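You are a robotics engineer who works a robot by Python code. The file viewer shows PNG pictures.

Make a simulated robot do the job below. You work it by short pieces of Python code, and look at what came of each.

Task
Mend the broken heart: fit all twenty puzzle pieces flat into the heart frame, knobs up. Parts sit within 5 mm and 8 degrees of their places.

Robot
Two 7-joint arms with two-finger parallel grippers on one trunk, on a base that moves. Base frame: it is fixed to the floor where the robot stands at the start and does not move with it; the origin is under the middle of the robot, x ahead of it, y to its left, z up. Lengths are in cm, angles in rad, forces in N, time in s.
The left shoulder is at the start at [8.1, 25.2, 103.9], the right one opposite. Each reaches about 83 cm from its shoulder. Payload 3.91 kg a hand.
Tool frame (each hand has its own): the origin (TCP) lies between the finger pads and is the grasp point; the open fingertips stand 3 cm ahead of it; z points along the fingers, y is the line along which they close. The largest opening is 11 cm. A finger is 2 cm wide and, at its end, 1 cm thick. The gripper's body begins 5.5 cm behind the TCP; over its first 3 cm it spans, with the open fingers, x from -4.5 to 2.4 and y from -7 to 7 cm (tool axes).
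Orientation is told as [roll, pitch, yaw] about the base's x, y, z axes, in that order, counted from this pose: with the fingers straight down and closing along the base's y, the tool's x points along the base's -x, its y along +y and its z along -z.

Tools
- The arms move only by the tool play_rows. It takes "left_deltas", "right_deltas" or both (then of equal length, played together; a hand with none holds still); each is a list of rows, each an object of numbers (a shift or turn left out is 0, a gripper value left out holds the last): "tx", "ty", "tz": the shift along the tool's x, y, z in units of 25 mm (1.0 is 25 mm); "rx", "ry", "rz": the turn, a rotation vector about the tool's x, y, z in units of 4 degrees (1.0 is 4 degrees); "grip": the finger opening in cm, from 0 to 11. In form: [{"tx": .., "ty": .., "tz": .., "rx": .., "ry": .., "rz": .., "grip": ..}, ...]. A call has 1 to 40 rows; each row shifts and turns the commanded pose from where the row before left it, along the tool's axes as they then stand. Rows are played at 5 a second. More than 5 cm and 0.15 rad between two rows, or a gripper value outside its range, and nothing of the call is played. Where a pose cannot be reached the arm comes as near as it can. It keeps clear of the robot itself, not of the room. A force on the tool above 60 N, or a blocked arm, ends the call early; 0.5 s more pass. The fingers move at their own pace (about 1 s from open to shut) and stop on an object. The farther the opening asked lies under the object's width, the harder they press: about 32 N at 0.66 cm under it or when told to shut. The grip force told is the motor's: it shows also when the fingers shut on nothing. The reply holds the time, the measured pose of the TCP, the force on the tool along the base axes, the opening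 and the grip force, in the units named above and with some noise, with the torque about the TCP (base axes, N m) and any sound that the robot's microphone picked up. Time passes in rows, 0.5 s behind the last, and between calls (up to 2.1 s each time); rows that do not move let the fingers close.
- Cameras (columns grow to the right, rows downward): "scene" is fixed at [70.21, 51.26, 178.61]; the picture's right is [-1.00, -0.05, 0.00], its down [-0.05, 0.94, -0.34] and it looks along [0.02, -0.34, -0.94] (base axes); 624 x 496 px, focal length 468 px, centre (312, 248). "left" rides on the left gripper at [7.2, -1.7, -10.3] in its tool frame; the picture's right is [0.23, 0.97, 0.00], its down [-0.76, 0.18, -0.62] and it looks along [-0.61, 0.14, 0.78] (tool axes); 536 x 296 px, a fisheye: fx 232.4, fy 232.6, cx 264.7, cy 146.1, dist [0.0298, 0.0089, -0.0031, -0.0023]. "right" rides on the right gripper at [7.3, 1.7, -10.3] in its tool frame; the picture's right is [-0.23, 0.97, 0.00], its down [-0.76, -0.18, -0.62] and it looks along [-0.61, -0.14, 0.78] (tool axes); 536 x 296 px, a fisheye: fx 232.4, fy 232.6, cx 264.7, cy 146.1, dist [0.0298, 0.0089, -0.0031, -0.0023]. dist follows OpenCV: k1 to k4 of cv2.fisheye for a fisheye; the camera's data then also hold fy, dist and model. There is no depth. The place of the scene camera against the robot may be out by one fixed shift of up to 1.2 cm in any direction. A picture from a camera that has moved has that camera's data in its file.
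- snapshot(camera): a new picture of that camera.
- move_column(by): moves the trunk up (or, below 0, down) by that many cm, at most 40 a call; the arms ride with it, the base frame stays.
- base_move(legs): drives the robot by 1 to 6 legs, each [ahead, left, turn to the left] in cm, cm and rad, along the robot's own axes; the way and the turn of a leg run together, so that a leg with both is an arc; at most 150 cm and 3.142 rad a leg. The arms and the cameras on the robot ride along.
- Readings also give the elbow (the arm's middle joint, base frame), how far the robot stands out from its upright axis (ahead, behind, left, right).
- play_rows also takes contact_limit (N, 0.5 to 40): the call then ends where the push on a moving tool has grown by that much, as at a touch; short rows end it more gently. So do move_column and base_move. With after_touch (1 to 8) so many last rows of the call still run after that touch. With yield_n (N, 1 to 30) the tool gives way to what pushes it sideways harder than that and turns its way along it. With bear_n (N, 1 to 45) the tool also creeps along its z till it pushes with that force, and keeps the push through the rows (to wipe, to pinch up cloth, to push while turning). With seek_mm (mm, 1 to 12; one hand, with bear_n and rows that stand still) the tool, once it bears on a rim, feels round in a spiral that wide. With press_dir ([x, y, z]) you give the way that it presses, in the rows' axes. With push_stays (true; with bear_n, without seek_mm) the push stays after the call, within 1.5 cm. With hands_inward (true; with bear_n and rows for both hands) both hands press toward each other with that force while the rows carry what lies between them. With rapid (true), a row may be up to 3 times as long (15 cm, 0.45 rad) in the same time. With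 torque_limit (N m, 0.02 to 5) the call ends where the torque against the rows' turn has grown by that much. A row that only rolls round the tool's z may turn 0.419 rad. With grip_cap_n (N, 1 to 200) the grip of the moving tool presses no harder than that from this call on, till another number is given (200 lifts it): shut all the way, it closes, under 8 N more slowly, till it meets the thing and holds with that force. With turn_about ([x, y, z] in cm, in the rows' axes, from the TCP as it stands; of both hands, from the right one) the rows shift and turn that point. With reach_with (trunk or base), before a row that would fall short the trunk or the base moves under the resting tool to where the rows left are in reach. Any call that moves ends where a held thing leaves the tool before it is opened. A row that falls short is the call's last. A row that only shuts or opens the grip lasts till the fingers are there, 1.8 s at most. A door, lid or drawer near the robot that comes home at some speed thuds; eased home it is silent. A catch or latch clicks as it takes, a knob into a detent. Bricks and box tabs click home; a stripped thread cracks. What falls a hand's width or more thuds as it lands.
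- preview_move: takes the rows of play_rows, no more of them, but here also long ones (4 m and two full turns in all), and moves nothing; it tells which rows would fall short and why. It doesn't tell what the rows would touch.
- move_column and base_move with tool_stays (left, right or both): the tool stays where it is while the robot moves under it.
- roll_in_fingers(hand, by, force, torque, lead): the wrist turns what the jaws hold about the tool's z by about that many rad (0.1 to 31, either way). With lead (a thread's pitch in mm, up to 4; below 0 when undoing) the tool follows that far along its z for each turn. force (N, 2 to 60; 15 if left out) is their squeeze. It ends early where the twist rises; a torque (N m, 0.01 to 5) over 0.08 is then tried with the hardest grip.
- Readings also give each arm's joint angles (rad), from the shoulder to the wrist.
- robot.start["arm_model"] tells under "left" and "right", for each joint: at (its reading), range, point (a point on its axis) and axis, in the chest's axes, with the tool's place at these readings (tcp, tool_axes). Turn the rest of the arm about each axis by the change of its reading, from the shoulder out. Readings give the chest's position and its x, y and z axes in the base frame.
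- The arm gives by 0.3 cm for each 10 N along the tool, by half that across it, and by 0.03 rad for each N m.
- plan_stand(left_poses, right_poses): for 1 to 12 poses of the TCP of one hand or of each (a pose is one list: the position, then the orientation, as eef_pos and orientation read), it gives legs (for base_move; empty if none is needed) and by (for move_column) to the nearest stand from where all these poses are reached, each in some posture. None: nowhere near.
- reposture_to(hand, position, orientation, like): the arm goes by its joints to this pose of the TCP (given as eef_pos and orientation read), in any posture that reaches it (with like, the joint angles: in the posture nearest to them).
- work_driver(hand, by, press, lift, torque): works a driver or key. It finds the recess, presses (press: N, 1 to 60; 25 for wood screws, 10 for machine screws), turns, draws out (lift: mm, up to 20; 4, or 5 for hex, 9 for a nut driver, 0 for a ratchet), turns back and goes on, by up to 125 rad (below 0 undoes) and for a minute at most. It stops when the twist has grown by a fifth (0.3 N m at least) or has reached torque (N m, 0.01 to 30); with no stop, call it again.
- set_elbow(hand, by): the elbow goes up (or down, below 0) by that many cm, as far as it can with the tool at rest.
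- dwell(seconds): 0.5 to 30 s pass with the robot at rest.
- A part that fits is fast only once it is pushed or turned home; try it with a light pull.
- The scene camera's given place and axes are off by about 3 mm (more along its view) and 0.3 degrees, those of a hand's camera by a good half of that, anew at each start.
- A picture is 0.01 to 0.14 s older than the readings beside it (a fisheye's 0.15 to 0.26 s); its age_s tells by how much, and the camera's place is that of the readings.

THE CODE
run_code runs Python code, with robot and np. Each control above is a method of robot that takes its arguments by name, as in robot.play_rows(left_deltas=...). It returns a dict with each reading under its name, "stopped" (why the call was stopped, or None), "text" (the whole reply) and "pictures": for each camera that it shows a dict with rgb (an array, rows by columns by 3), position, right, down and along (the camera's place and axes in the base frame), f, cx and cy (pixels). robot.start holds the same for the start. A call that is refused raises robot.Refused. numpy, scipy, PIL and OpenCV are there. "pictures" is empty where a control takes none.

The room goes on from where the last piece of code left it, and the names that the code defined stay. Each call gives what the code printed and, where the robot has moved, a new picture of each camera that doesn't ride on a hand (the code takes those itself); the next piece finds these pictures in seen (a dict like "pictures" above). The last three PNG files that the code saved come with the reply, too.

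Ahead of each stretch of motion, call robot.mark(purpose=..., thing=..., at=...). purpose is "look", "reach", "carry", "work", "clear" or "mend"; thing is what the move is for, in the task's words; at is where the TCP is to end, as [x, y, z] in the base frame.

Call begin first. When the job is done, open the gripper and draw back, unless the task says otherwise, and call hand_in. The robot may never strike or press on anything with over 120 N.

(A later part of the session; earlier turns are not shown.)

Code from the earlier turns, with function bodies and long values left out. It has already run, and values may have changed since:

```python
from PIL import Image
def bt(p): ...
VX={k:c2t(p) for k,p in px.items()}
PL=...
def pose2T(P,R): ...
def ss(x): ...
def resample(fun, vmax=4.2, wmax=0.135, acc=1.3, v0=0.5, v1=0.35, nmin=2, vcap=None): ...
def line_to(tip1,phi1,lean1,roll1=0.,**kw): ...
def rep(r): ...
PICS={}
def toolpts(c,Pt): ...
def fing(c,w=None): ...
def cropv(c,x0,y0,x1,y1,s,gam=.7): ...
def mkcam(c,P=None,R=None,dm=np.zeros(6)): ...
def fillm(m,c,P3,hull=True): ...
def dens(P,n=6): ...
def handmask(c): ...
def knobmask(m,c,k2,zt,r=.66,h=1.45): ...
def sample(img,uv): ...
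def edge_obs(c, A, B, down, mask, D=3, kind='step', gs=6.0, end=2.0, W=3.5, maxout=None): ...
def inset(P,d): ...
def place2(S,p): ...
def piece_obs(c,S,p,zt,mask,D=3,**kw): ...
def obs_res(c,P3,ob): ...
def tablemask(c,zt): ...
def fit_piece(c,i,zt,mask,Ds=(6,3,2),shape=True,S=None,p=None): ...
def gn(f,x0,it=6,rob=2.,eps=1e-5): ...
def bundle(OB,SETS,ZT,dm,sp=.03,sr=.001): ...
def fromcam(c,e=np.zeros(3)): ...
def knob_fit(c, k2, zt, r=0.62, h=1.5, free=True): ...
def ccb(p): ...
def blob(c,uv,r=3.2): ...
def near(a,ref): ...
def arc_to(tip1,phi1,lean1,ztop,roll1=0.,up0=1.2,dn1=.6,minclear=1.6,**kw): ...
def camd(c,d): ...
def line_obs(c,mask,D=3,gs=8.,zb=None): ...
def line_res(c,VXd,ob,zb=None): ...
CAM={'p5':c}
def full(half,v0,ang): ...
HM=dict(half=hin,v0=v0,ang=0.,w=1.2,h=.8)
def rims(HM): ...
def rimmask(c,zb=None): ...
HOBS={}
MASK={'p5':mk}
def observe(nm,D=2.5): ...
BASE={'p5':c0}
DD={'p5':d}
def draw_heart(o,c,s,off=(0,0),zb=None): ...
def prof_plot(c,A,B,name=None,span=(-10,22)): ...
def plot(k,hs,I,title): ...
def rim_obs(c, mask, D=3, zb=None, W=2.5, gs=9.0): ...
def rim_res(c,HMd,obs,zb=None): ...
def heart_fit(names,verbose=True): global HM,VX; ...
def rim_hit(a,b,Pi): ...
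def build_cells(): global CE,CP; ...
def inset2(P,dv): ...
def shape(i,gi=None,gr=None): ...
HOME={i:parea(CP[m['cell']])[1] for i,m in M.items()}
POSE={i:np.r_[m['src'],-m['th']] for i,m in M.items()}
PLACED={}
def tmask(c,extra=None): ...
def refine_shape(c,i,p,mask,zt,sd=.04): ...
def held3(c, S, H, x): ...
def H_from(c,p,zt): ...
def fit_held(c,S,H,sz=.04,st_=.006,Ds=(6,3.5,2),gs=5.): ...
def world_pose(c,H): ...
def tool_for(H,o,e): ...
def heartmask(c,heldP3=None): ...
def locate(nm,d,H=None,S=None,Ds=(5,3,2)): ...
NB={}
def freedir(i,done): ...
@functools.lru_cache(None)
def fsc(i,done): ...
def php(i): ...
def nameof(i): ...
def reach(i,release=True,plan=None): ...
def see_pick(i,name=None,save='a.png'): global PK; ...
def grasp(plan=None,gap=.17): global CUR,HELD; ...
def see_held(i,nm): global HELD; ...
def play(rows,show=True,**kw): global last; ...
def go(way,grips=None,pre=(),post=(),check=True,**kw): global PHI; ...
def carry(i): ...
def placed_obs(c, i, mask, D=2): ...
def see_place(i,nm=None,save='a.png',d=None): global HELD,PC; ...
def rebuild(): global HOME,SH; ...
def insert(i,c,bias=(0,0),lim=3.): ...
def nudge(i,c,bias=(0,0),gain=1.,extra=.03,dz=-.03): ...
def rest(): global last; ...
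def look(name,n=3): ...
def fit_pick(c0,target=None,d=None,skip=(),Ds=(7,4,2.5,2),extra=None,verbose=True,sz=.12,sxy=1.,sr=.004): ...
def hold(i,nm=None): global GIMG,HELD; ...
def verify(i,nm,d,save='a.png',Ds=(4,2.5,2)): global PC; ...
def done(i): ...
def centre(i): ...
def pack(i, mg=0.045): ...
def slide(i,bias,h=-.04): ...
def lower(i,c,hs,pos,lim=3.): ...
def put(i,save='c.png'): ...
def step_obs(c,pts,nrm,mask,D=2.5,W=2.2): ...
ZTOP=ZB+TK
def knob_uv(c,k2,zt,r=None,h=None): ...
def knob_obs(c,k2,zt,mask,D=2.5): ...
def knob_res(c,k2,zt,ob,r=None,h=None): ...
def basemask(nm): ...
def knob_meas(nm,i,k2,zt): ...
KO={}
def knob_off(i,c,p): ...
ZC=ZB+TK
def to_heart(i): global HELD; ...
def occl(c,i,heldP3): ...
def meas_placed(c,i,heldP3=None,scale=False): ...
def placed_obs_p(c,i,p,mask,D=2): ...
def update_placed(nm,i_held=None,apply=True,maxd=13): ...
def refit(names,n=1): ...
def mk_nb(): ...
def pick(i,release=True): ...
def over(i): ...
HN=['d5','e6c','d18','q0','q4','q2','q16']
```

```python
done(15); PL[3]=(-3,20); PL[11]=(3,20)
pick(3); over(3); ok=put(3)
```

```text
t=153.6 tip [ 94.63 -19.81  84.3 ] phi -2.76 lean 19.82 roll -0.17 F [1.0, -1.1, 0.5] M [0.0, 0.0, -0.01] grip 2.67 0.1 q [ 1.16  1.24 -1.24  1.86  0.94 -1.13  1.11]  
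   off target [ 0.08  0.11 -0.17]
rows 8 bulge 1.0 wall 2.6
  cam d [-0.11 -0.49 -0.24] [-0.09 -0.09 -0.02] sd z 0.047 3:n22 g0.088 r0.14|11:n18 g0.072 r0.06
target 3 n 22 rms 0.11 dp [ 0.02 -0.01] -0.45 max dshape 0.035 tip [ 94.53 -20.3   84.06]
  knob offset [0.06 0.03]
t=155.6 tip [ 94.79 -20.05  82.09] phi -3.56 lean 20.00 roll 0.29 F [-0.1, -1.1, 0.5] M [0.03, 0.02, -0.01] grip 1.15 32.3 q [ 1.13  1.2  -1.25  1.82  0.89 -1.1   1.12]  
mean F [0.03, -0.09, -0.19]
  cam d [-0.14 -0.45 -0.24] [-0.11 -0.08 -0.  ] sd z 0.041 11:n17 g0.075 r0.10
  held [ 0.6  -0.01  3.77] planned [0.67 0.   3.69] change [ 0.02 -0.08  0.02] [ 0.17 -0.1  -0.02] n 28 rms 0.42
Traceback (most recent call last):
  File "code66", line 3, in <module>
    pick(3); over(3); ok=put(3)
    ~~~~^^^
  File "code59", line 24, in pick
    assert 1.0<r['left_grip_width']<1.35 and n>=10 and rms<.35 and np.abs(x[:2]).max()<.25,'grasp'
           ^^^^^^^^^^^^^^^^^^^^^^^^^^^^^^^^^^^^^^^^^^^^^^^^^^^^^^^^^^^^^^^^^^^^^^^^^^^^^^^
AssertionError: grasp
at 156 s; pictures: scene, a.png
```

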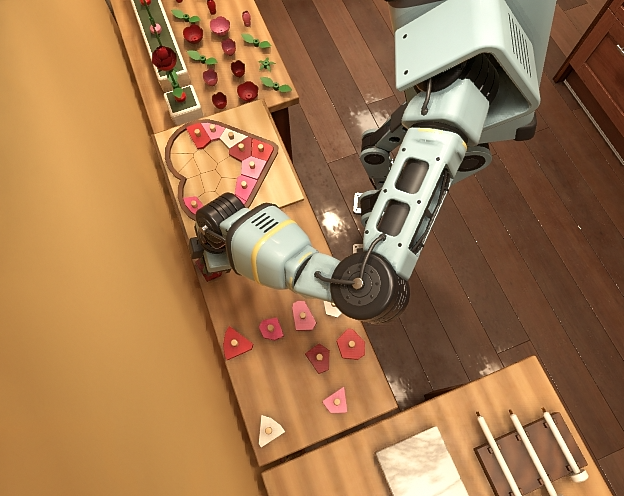

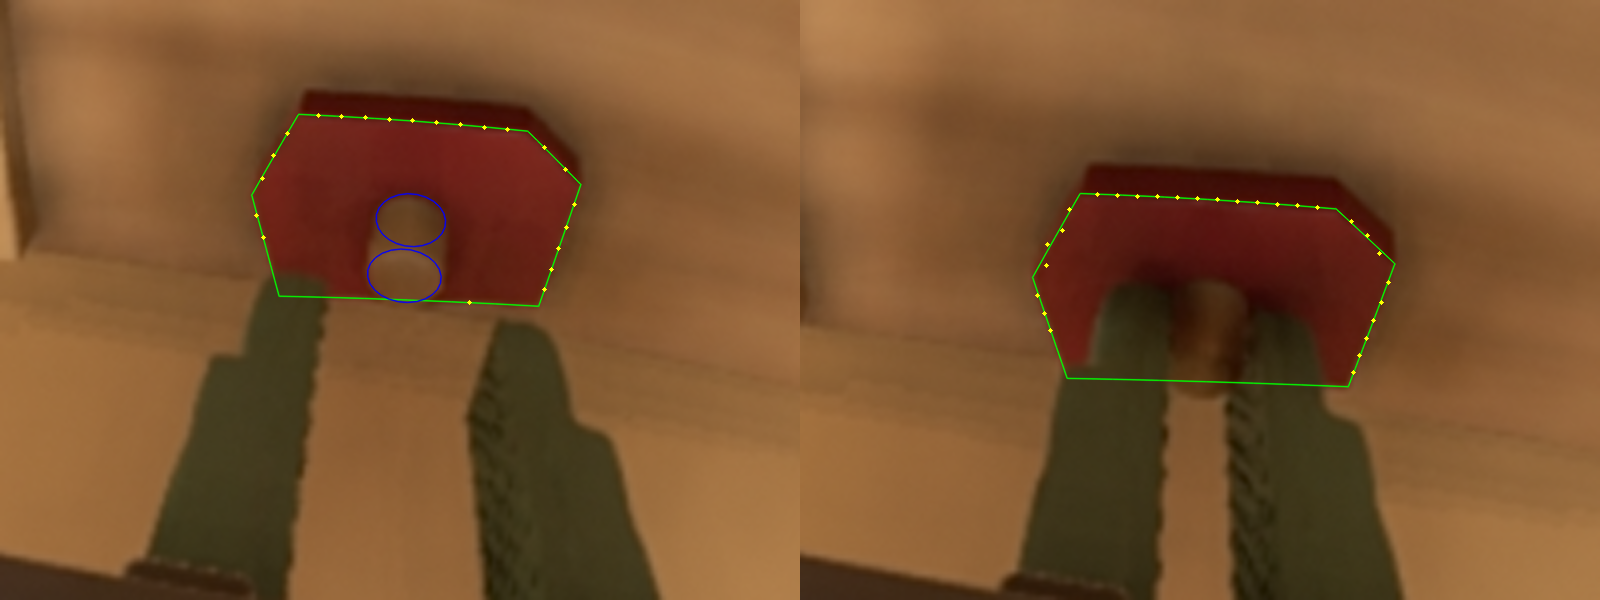

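```python
def pick(i,release=True,plan=None):
    reach(i,release,plan); rest(); see_pick(i,save=None)
    assert PK['n']>=12 and PK['rms']<.35 and np.linalg.norm(PK['p'][:2]-POSE[i][:2])<.25,'pick picture'
    KO[i]=knob_off(i,PK['c'],PK['p'])[0]; print('  knob offset',KO[i])
    r=grasp(plan); n,rms,x=hold(i); Image.fromarray(np.hstack([PK['img'],GIMG])).save('a.png')
    assert 1.0<r['left_grip_width']<1.35 and n>=10 and rms<.6 and np.abs(x[:2]).max()<.3,'grasp'
    to_heart(i)
to_heart(3); over(3); ok=put(3)
```

```text
t=158.2 tip [ 84.23 -46.6   84.83] phi 8.25 lean 19.77 roll 0.00 F [0.7, -0.1, -0.5] M [0.03, 0.03, 0.0] grip 1.15 32.2 q [ 1.28  0.5  -1.34  1.8   0.72 -1.69  1.77]  
   off target [ 0.18  0.16 -0.03]
rows 11 bulge 0.0 wall 2.4
p3 d [-0.18 -1.07 -0.58] [ 0.35 -0.31  0.19] sd [0.02, 0.012, 0.01] lines 18 0.11 rim 39
  off home [0.06 0.03] height 1.52 angles [-0.08 -0.2   0.1 ] | hold check: n 25 median 0.30 px
  laid p3 6:(0.07,-0.10,-0.1)k20 e12 18:(-0.04,-0.18,0.7)k19 e6 4:(0.02,-0.09,-0.5)k20 e11 7:(0.00,-0.05,0.2)k20 e0
  entry [0.34 0.27] free 0.33
t=160.0 tip [ 84.33 -46.56  83.45] phi 8.19 lean 20.00 roll 0.11 F [-0.1, 0.6, -0.3] M [0.0, 0.03, -0.01] grip 1.15 32.1 q [ 1.26  0.51 -1.35  1.78  0.7  -1.66  1.76]  
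q3 d [-0.13 -0.93 -0.55] [ 0.2  -0.3   0.16] sd [0.016, 0.01, 0.009] lines 17 0.08 rim 40
  off home [0.19 0.23] height 0.19 angles [-0.09 -0.23  0.11] | hold check: n 23 median 1.29 px
  slide [-0.2  -0.29] -0.11 deg to [-0.01 -0.06]
t=161.4 tip [ 84.21 -46.85  83.28] phi 8.25 lean 19.88 roll 0.11 F [-1.0, -0.2, -0.1] M [0.0, -0.01, -0.01] grip 1.15 32.2 q [ 1.26  0.49 -1.35  1.77  0.69 -1.66  1.76]  
  F [0.06, 0.11, 0.01]
d3 d [-0.18 -0.98 -0.61] [ 0.2  -0.27  0.1 ] sd [0.017, 0.01, 0.009] lines 15 0.08 rim 40
  off home [ 0.05 -0.12] height -0.04 angles [-0.08 -0.21  0.05] | hold check: n 28 median 1.04 px
  OK
at 162 s; pictures: scene, b.png, c.png
```

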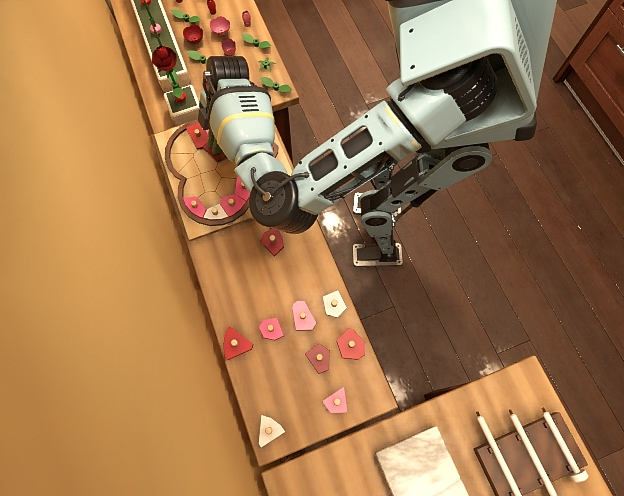

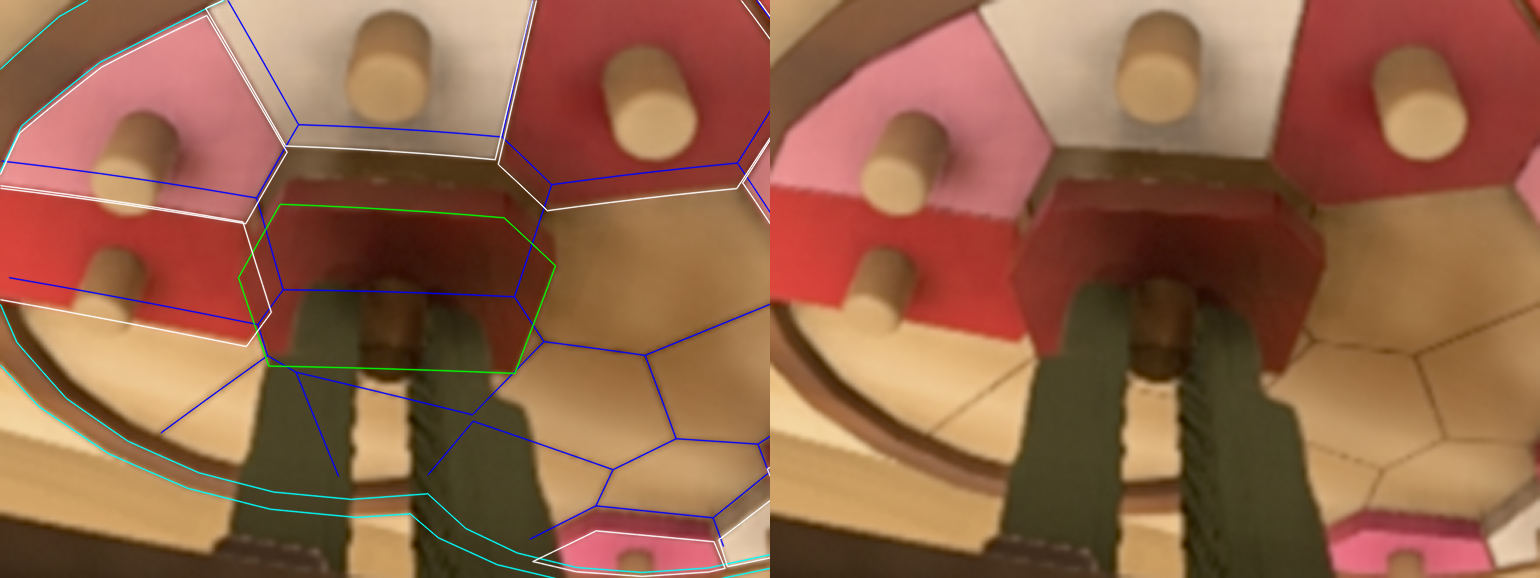

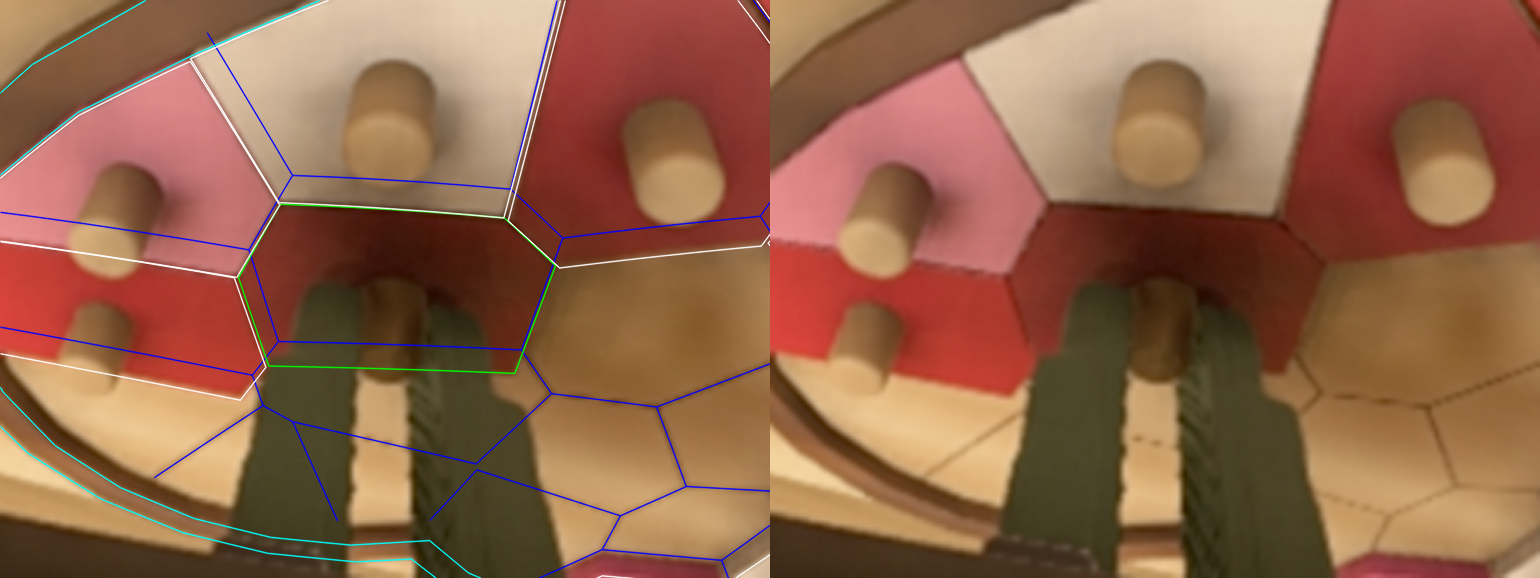

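```python
done(3)
pick(10); over(10); ok=put(10)
```

```text
t=166.7 tip [86.5  -2.06 84.3 ] phi 118.14 lean 0.06 roll 0.23 F [0.4, -1.0, -0.1] M [0.0, 0.01, 0.03] grip 2.57 0.1 q [ 0.66  1.62 -0.89  1.78  1.5  -1.05  2.68]  
   off target [-0.15  0.09 -0.17]
rows 19 bulge 0.0 wall 3.9
  cam d [ 0.13 -0.54 -0.03] [ 0.01 -0.06  0.24] sd z 0.043 8:n11 g0.068 r0.15|9:n9 g0.064 r0.11|10:n19 g0.091 r0.13|11:n28 g0.068 r0.09
target 10 n 20 rms 0.05 dp [-0.02 -0.02] -0.79 max dshape 0.029 tip [86.6  -2.61 84.28]
  knob offset [-0.02  0.04]
t=168.7 tip [86.65 -1.91 81.79] phi 117.91 lean -0.11 roll -0.17 F [-0.4, 0.5, 0.2] M [-0.03, 0.01, 0.01] grip 1.16 32.5 q [ 0.64  1.57 -0.91  1.74  1.46 -1.    2.68]  
mean F [0.05, 0.27, -0.07]
  cam d [ 0.04 -0.7  -0.2 ] [ 0.01 -0.06  0.27] sd z 0.038 8:n6 g0.079 r0.03|9:n13 g0.053 r0.11|11:n32 g0.063 r0.08
  held [0.03 0.03 3.6 ] planned [0.   0.   3.56] change [-0.08 -0.03  0.04] [1.   0.01 0.02] n 20 rms 0.46
t=174.2 tip [ 89.47 -35.21  84.42] phi -46.01 lean 0.06 roll 0.11 F [0.9, 0.0, -0.5] M [0.0, 0.03, 0.0] grip 1.16 31.8 q [ 1.2   0.78 -1.1   1.66  1.11 -1.58  0.39]  
   off target [-0.03 -0.14 -0.19]
rows 25 bulge 0.0 wall 2.9
p10 d [ 0.11 -0.74 -0.48] [-0.29 -0.19  0.27] sd [0.012, 0.007, 0.015] lines 27 0.07 rim 24
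  off home [ 0.05 -0.09] height 1.46 angles [-0.25 -0.42  0.17] | hold check: n 14 median 0.38 px
  laid p10 18:(-0.02,-0.19,1.2)k0 e8 0:(-0.09,0.04,0.1)k0 e14 14:(-0.02,0.02,-0.1)k20 e12 16:(-0.11,-0.04,-1.1)k19 e0
  entry [-0.05 -0.34] free 0.43
t=176.0 tip [ 89.41 -35.44  82.97] phi -46.59 lean -0.52 roll -0.23 F [-0.1, -0.3, -0.4] M [-0.01, 0.03, 0.0] grip 1.16 32.3 q [ 1.19  0.76 -1.11  1.64  1.1  -1.56  0.38]  
q10 d [ 0.03 -0.69 -0.4 ] [-0.21 -0.3   0.33] sd [0.011, 0.006, 0.012] lines 24 0.08 rim 25
  off home [-0.09 -0.28] height 0.14 angles [-0.05  0.09 -0.33] | hold check: n 13 median 0.48 px
  slide [0.12 0.32] 0.33 deg to [0.04 0.04]
t=177.5 tip [ 89.34 -35.29  83.04] phi -45.96 lean -0.46 roll -0.17 F [0.8, -0.3, -0.1] M [0.0, 0.04, 0.02] grip 1.16 32.0 q [ 1.19  0.76 -1.1   1.63  1.1  -1.56  0.38]  
  F [0.16, 0.07, -0.16]
d10 d [ 0.17 -0.74 -0.58] [-0.24 -0.28  0.22] sd [0.01, 0.006, 0.013] lines 25 0.07 rim 25
  off home [-0.02 -0.17] height 0.01 angles [-0.07  0.04  0.19] | hold check: n 14 median 0.50 px
  CHECK
at 178 s; pictures: scene, a.png, b.png, c.png
```

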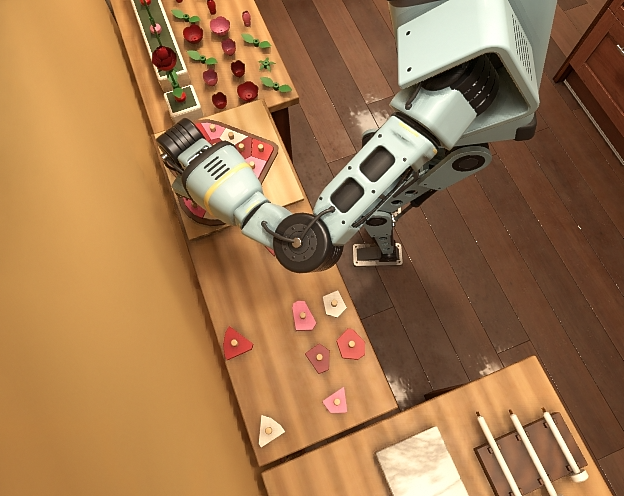

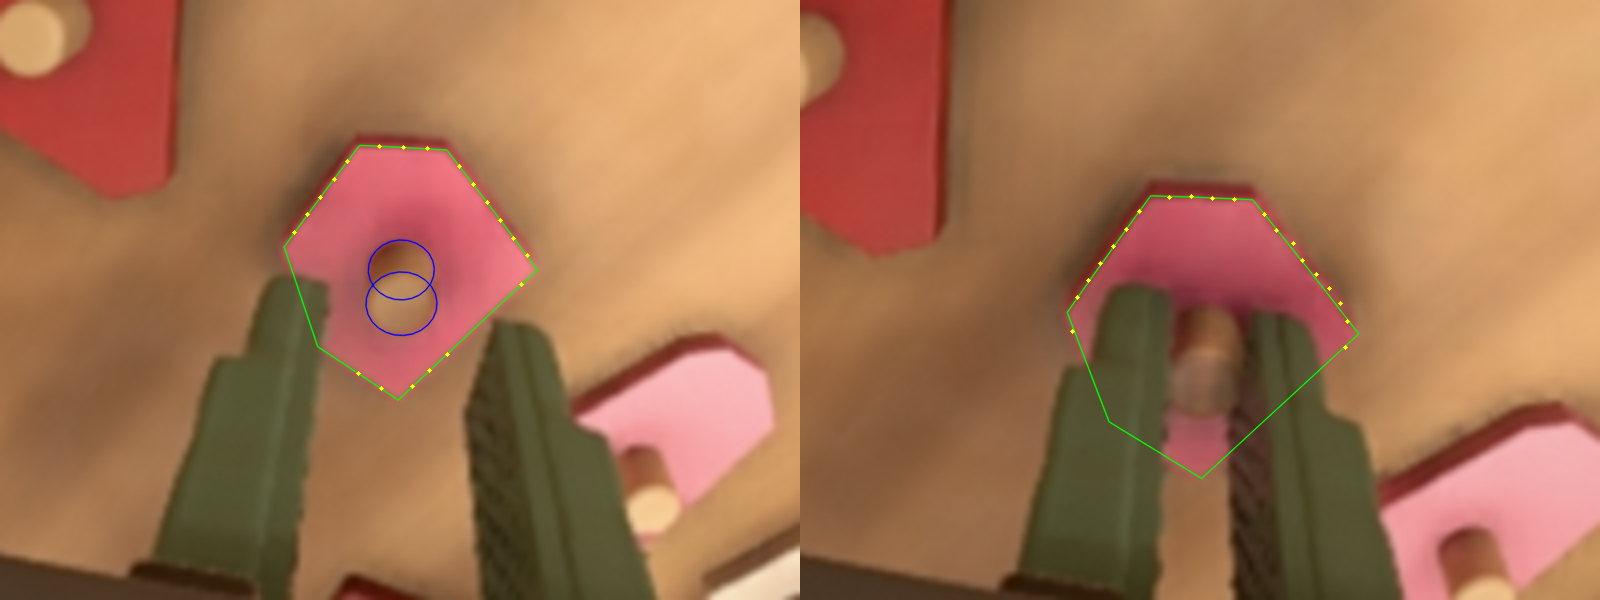

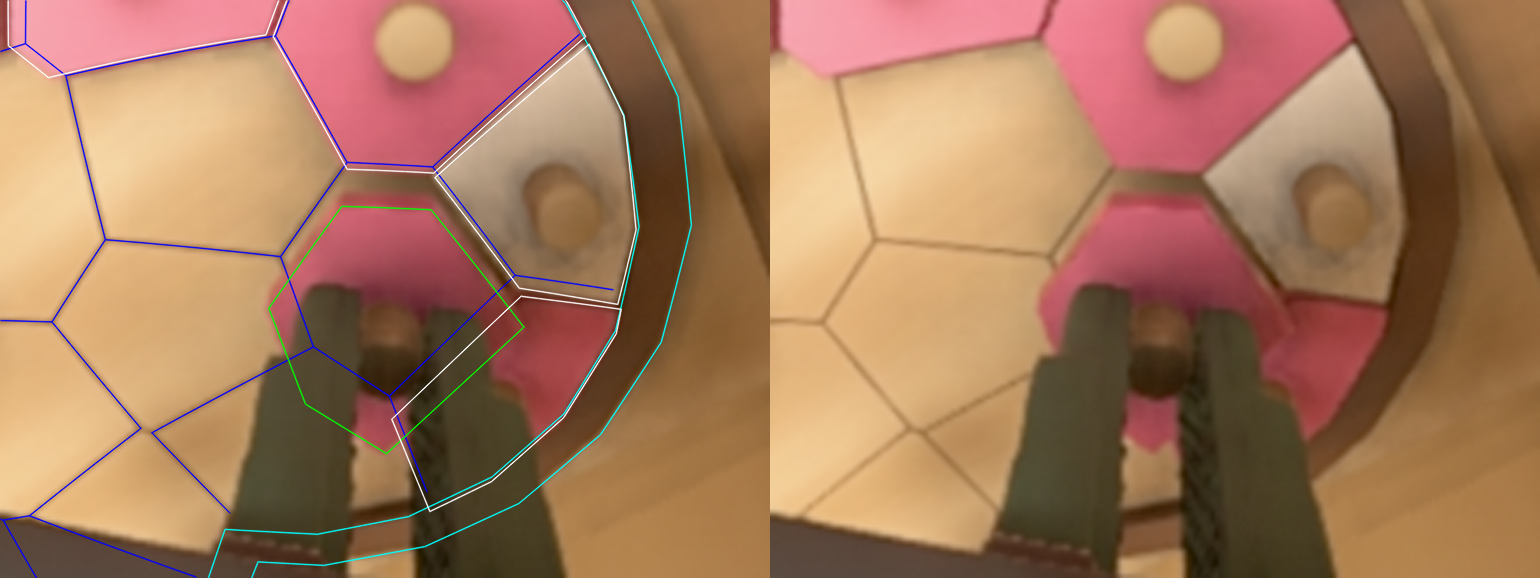

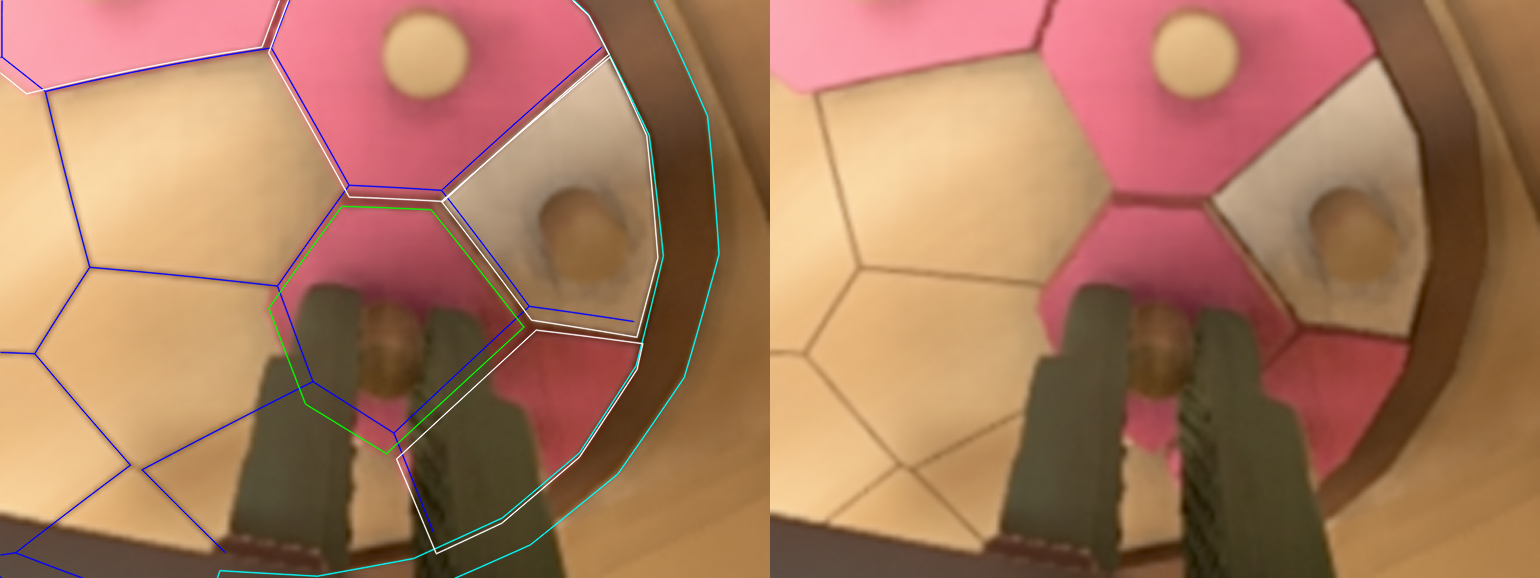

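```python
b=pack(10); slide(10,b); _=verify(10,'e10',DD['d10'],save='c.png',Ds=(3,2))
```

```text
slide [0.06 0.21] -0.19 deg to [0.04 0.04]
t=178.6 tip [ 89.53 -35.1   82.96] phi -46.01 lean -0.29 roll -0.23 F [-0.9, 0.8, -1.0] M [0.02, 0.01, -0.05] grip 1.16 31.7 q [ 1.19  0.77 -1.1   1.63  1.1  -1.56  0.38]  
  F [-0.04, 0.09, 0.07]
e10 d [ 0.06 -0.72 -0.49] [-0.25 -0.24  0.21] sd [0.01, 0.006, 0.013] lines 26 0.07 rim 23
  off home [0.08 0.05] height -0.00 angles [-0.11  0.05  0.18] | hold check: n 17 median 0.45 px
at 179 s; pictures: scene, c.png
```

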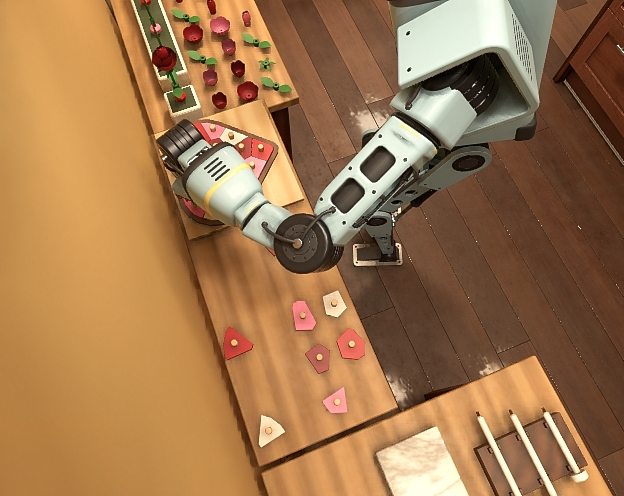

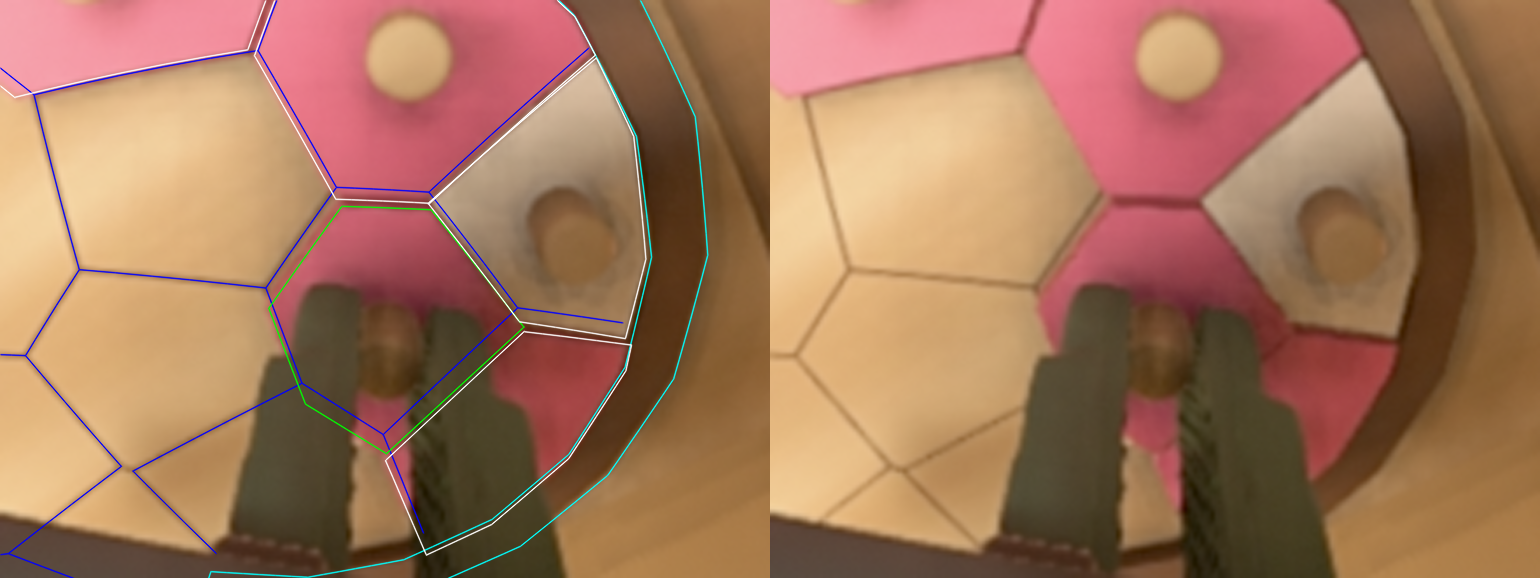

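```python
done(10)
def intrusion(i,dv): return max([n@dv for k,n,L_ in NB[i] if k!=-1 and k not in PLACED and L_>.8] or [0])
def put(i,save='c.png'):
    fd,sc=freedir(i,set(PLACED)); assert PC['hold']<1.3 and sc>.15
    entry=centre(i)+fd*min(.6,.15/sc); print('  entry',entry,'free %.2f'%sc); h0=PC['o'][2]-ZC
    r=lower(i,PC['c'],([h0-.3] if h0>1.55 else [])+[1.22,.95,.66,.38,.15],entry)
    rest(); verify(i,'q%d'%i,DD[PC['nm']],save=save,Ds=(4,2.5,2))
    assert PC['o'][2]-ZC<.45,'stuck high'
    b=pack(i); slide(i,b); verify(i,'d%d'%i,DD[PC['nm']],save=save,Ds=(4,2.5,2))
    dv=PC['o'][:2]-HOME[i]
    if intrusion(i,dv)>.07 and np.linalg.norm(dv-b)>.1:
        slide(i,b); verify(i,'e%d'%i,DD[PC['nm']],save=save,Ds=(4,2.5,2)); dv=PC['o'][:2]-HOME[i]
    ok=abs(PC['o'][2]-ZC)<.15 and np.linalg.norm(dv)<.22 and abs(PC['e'][2])<.02 and intrusion(i,dv)<.09
    print('  OK' if ok else '  CHECK','intrusion %.2f'%intrusion(i,dv)); return ok
pick(8); over(8); ok=put(8)
```

```text
t=182.7 tip [72.36 -2.21 84.78] phi 14.72 lean 0.06 roll -0.06 F [-0.1, -0.8, 0.3] M [0.01, -0.01, 0.0] grip 2.64 0.1 q [ 0.76  1.91 -1.32  2.23  1.27 -0.73  1.19]  
   off target [-0.02 -0.    0.31]
rows 13 bulge 0.0 wall 2.9
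  cam d [-0.11 -0.45 -0.14] [ 0.07 -0.04  0.23] sd z 0.059 8:n22 g0.071 r0.16|9:n6 g0.076 r0.13|12:n16 g0.087 r0.08
target 8 n 22 rms 0.12 dp [-0.02  0.02] -0.35 max dshape 0.041 tip [72.21 -2.66 84.62]
  knob offset [-0.    0.01]
t=184.7 tip [72.33 -2.11 81.43] phi 15.06 lean -0.00 roll -0.11 F [0.1, 0.4, 0.4] M [0.01, 0.02, 0.01] grip 1.14 31.6 q [ 0.73  1.83 -1.36  2.17  1.18 -0.7   1.25]  
mean F [-0.1, 0.21, 0.24]
  cam d [-0.04 -0.48 -0.09] [ 0.1  -0.06  0.21] sd z 0.046 12:n23 g0.094 r0.13
  held [0.02 0.01 3.41] planned [0.   0.   3.56] change [-0.02  0.1  -0.02] [-0.2  -0.03 -0.01] n 24 rms 0.18
t=187.7 tip [ 85.35 -36.62  84.32] phi -14.10 lean 0.29 roll -0.06 F [-0.8, -0.1, -0.5] M [-0.02, 0.01, -0.02] grip 1.15 31.6 q [ 1.15  0.78 -1.09  1.81  1.07 -1.62  1.07]  
   off target [ 0.38  0.15 -0.1 ]
rows 13 bulge 0.0 wall 7.9
p8 d [-0.09 -0.84 -0.44] [-0.14 -0.09  0.1 ] sd [0.01, 0.012, 0.013] lines 21 0.10 rim 32
  off home [0.29 0.1 ] height 1.59 angles [-0.22 -0.21 -0.1 ] | hold check: n 24 median 0.14 px
  laid p8 6:(0.05,-0.13,0.2)k16 e9 18:(-0.03,-0.18,1.3)k0 e10 0:(-0.07,0.06,0.0)k18 e14 4:(0.04,-0.13,-0.5)k20 e0 14:(-0.05,0.06,-0.1)k20 e0 16:(-0.12,0.02,-1.1)k19 e0 3:(0.02,-0.15,-0.5)k20 e16
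  entry [-0.02 -0.3 ] free 0.40
t=189.8 tip [ 84.77 -37.17  82.72] phi -14.21 lean -0.17 roll -0.06 F [-0.3, -0.6, 0.2] M [0.04, 0.01, -0.02] grip 1.15 31.8 q [ 1.13  0.75 -1.1   1.78  1.05 -1.6   1.07]  
q8 d [ 0.09 -0.8  -0.4 ] [-0.14 -0.13  0.15] sd [0.01, 0.012, 0.012] lines 9 0.07 rim 34
  off home [-0.13 -0.43] height 0.07 angles [-0.13  0.19 -0.22] | hold check: n 24 median 0.09 px
  slide [0.12 0.49] 0.22 deg to [-0.01  0.06]
t=191.1 tip [ 85.   -36.72  82.82] phi -14.21 lean -0.17 roll -0.06 F [-0.3, 0.3, -0.3] M [0.01, 0.01, -0.03] grip 1.15 31.9 q [ 1.14  0.77 -1.12  1.78  1.06 -1.59  1.07]  
  F [0.27, 0.1, -0.08]
d8 d [-0.05 -0.8  -0.51] [-0.13 -0.1   0.17] sd [0.009, 0.011, 0.013] lines 11 0.11 rim 34
  off home [-0.03  0.05] height 0.04 angles [-0.11  0.22 -0.2 ] | hold check: n 24 median 0.43 px
  OK intrusion -0.03
at 192 s; pictures: scene, a.png, b.png, c.png
```

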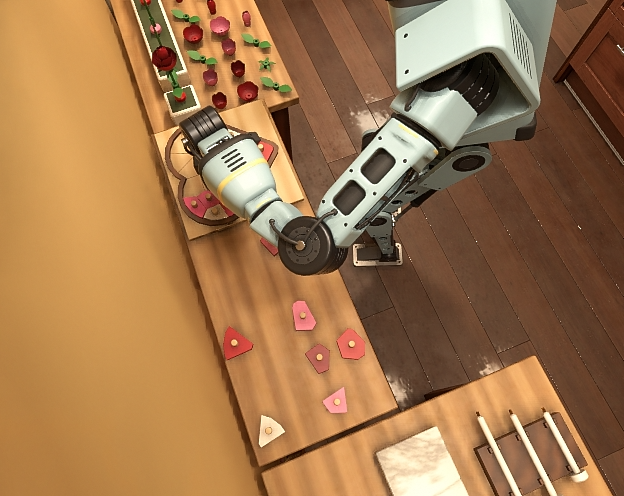

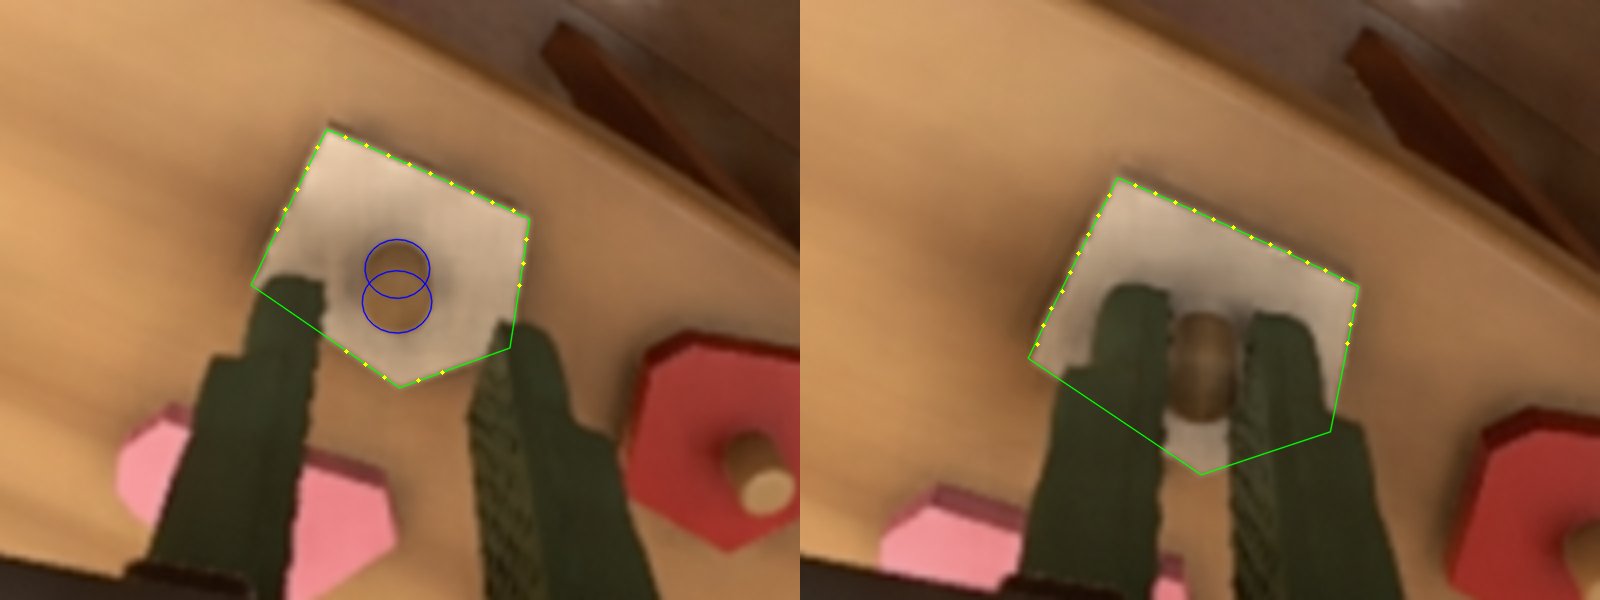

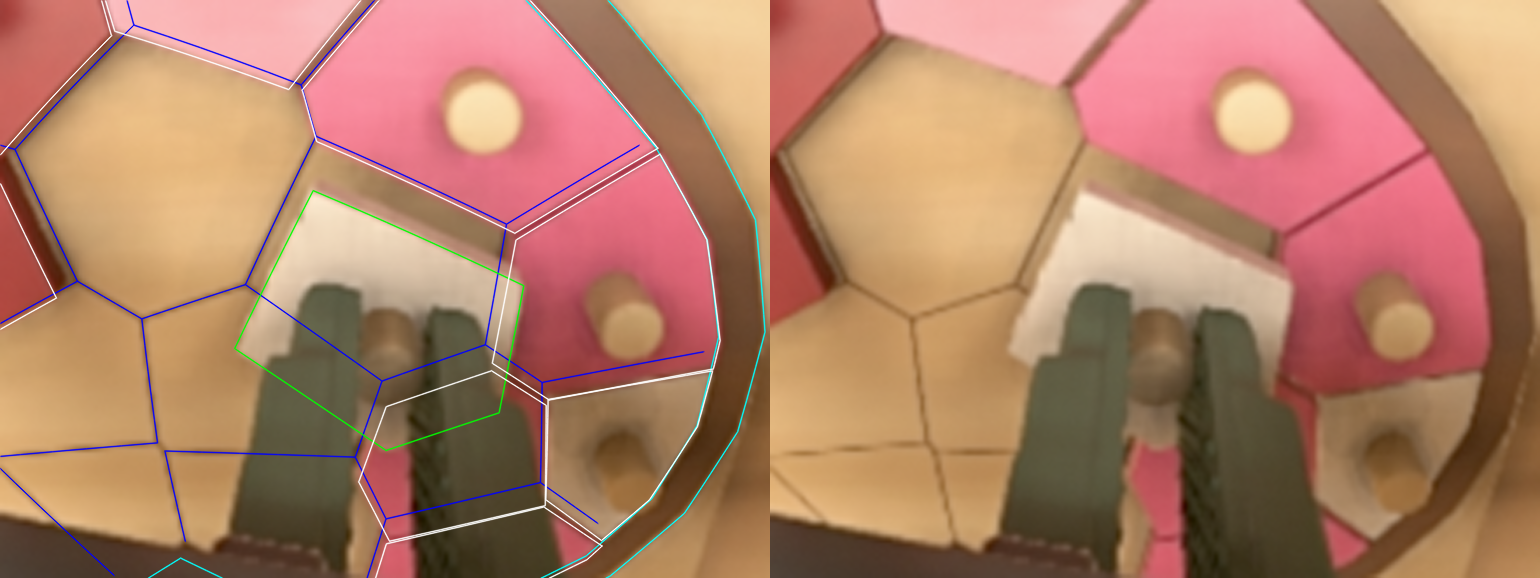

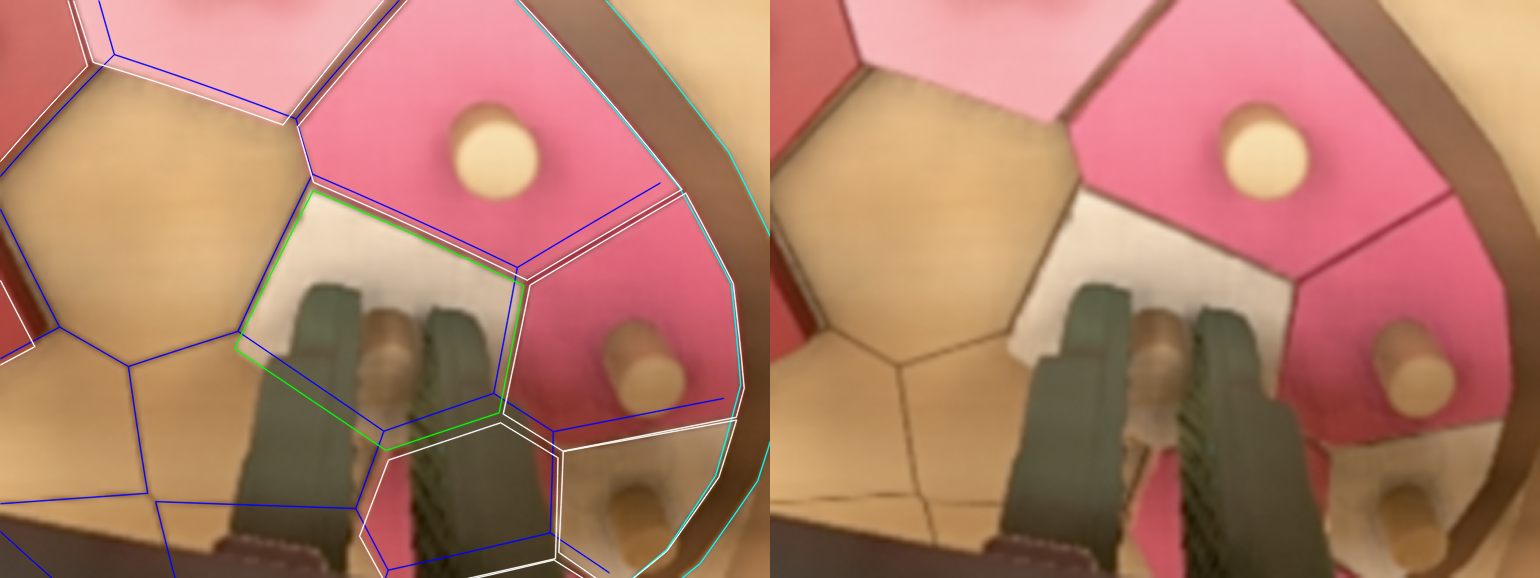

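```python
done(8)
def locate(nm,d,H=None,S=None,Ds=(5,3,2)):
    c0=mkcam(PICS[nm]); BASE[nm]=c0; d0=d.copy()
    for D in Ds:
        c=camd(c0,d); CAM[nm]=c; P3=held3(c,S,H,np.zeros(6))[1] if H is not None else None
        MASK[nm]=heartmask(c,P3); observe(nm,D); lo,ro=HOBS[nm]; KB={}
        for k,p in PLACED.items():
            if np.linalg.norm(bt(c['position'])[:2]-p[:2])<14:
                ob=knob_obs(c,p[:2],ZTOP,occl(c,k,P3),min(D,4.5))
                if len(ob)>=14: KB[k]=ob
        def f(d):
            c=camd(c0,d)
            return np.concatenate([(d[3:]-d0[3:])/.003,(d[:3]-d0[:3])/.3,line_res(c,VX,lo)*np.minimum(lo[:,6],5),rim_res(c,HM,ro)*np.r_[ro[0][:,6],ro[1][:,6]]*.4]+[knob_res(c,PLACED[k][:2],ZTOP,ob)*.45 for k,ob in KB.items()])
        d,res,sd=gn(f,d,it=4)
    DD[nm]=d; CAM[nm]=c=camd(c0,d); print(nm,'d',bt(d[:3]),np.degrees(d[3:]),'sd',sd[:3].round(3).tolist(),'lines %d %.2f rim %d knobs %d'%(len(lo),line_res(c,VX,lo).std() if len(lo) else 0,len(ro[0])+len(ro[1]),len(KB)))
    return c
pick(11); over(11)
```

```text
t=195.3 tip [94.3  -2.22 84.46] phi 2.69 lean 19.77 roll 0.06 F [0.8, 0.1, -0.8] M [0.02, -0.01, 0.0] grip 2.56 0.0 q [ 0.81  1.57 -1.02  1.74  1.18 -0.81  0.85]  
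   off target [-0.33 -0.21 -0.01]
rows 13 bulge 0.0 wall 2.5
  cam d [ 0.03 -0.33 -0.1 ] [-0.18 -0.06  0.09] sd z 0.047 11:n25 g0.072 r0.12|19:n12 g0.054 r0.06
target 11 n 26 rms 0.07 dp [0.01 0.03] 0.32 max dshape 0.033 tip [94.33 -2.57 84.33]
  knob offset [ 0.07 -0.03]
t=197.4 tip [95.05 -1.92 81.92] phi 3.09 lean 20.45 roll 0.34 F [0.6, 0.0, -0.2] M [-0.03, -0.03, 0.04] grip 1.14 31.9 q [ 0.78  1.52 -1.04  1.68  1.13 -0.77  0.87]  
mean F [0.17, 0.04, 0.17]
  cam d [-0.04 -0.3  -0.21] [-0.28 -0.11  0.13] sd z 0.048 19:n13 g0.059 r0.07
  held [0.8  0.   3.52] planned [ 0.67 -0.    3.69] change [0.15 0.18 0.03] [ 0.01 -0.01 -0.04] n 33 rms 0.22
t=201.1 tip [ 91.35 -51.42  84.67] phi -22.81 lean 20.40 roll 0.17 F [-0.3, -0.5, 0.4] M [0.0, 0.0, -0.04] grip 1.14 31.8 q [ 1.25  0.44 -1.17  1.53  0.71 -1.45  1.  ]  
   off target [-0.01  0.16 -0.04]
rows 16 bulge 1.0 wall 2.2
p11 d [-0.05 -0.86 -0.46] [ 0.06 -0.2   0.34] sd [0.014, 0.011, 0.014] lines 29 0.04 rim 34 knobs 1
  off home [-0.08  0.28] height 1.65 angles [ 0.05 -0.26  0.2 ] | hold check: n 32 median 0.08 px
  laid p11 2:(-0.08,-0.11,0.1)k20 e15 3:(0.02,-0.15,-0.8)k0 e10
at 202 s; pictures: scene, a.png, b.png
```

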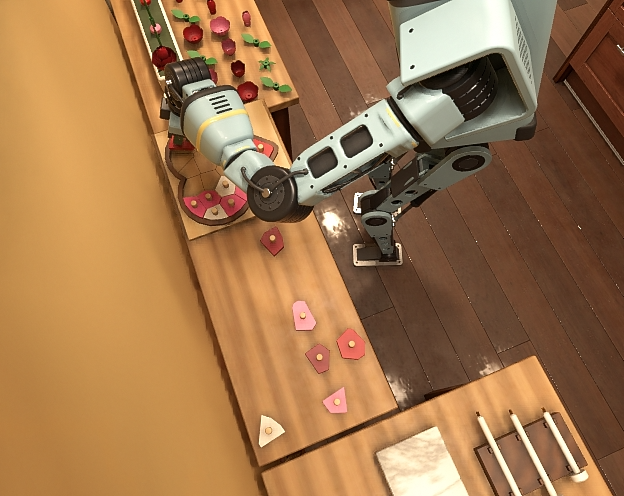

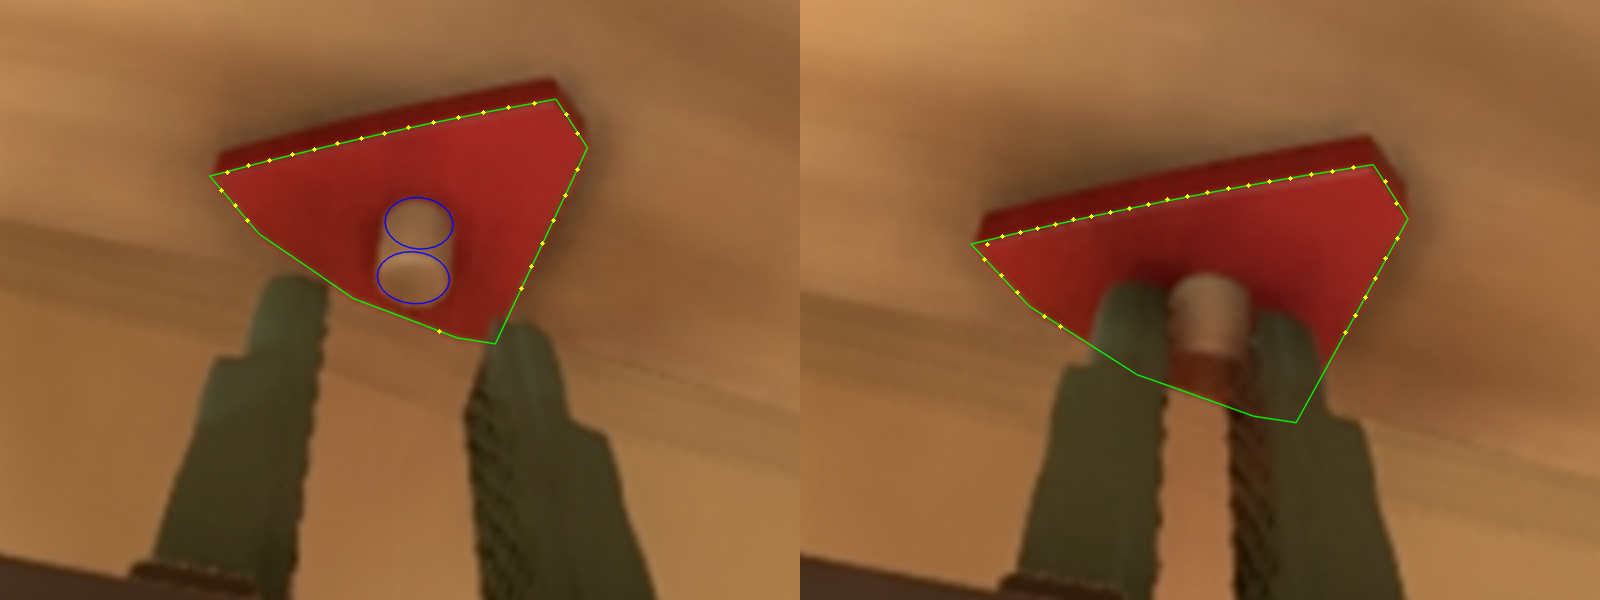

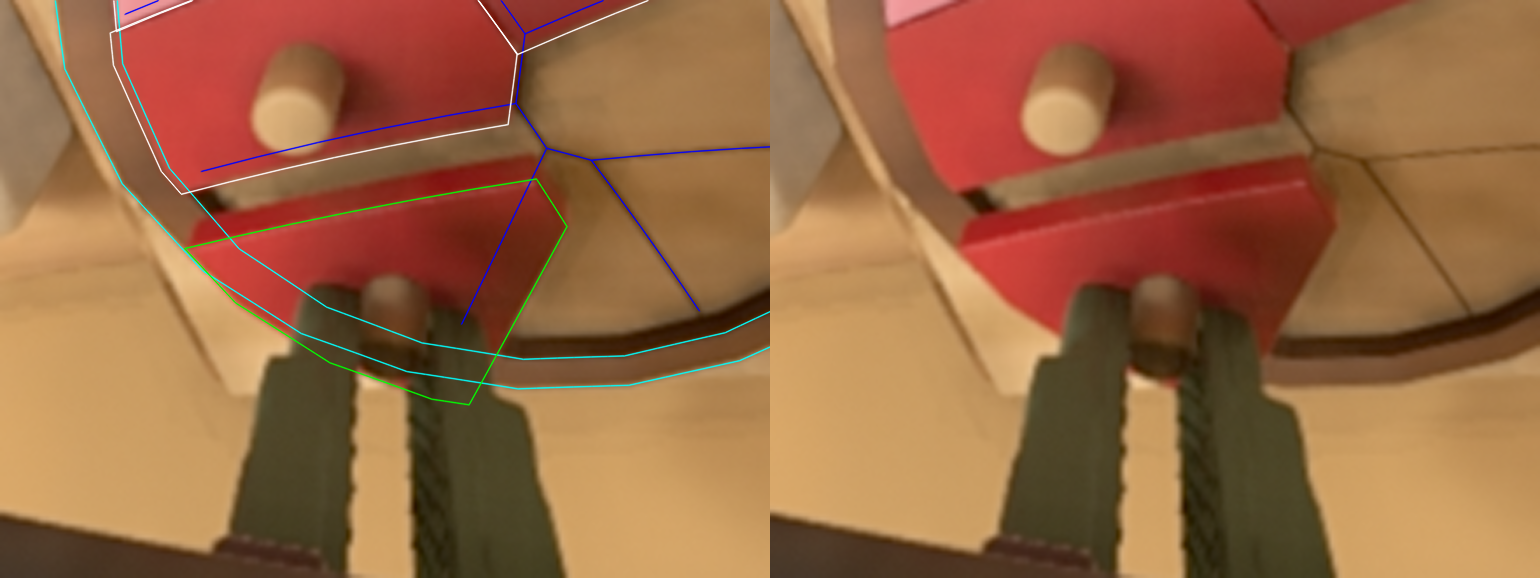

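```python
ok=put(11)
```

```text
entry [0.04 0.58] free 0.21
t=203.1 tip [ 91.41 -51.37  83.18] phi -23.21 lean 20.40 roll -0.06 F [-0.2, -0.3, -0.3] M [0.0, 0.02, -0.02] grip 1.14 32.2 q [ 1.23  0.44 -1.18  1.51  0.7  -1.41  0.99]  
q11 d [-0.05 -0.83 -0.48] [ 0.15 -0.26  0.29] sd [0.011, 0.009, 0.011] lines 37 0.05 rim 36 knobs 0
  off home [-0.    0.36] height 0.15 angles [-0.04 -0.28 -0.31] | hold check: n 26 median 0.61 px
  slide [-0.01 -0.41] 0.31 deg to [-0.01 -0.05]
t=204.5 tip [ 91.36 -51.74  83.06] phi -22.64 lean 20.40 roll 0.00 F [-0.4, -0.7, 0.7] M [0.01, 0.01, -0.01] grip 1.14 32.2 q [ 1.23  0.42 -1.18  1.49  0.69 -1.41  0.99]  
  F [-0.12, 0.27, 1.42]
d11 d [ 0.03 -0.83 -0.53] [ 0.13 -0.27  0.21] sd [0.01, 0.009, 0.011] lines 39 0.05 rim 35 knobs 0
  off home [ 0.06 -0.02] height -0.02 angles [-0.02 -0.31  0.2 ] | hold check: n 17 median 0.37 px
  OK intrusion 0.01
at 205 s; pictures: scene, c.png
```

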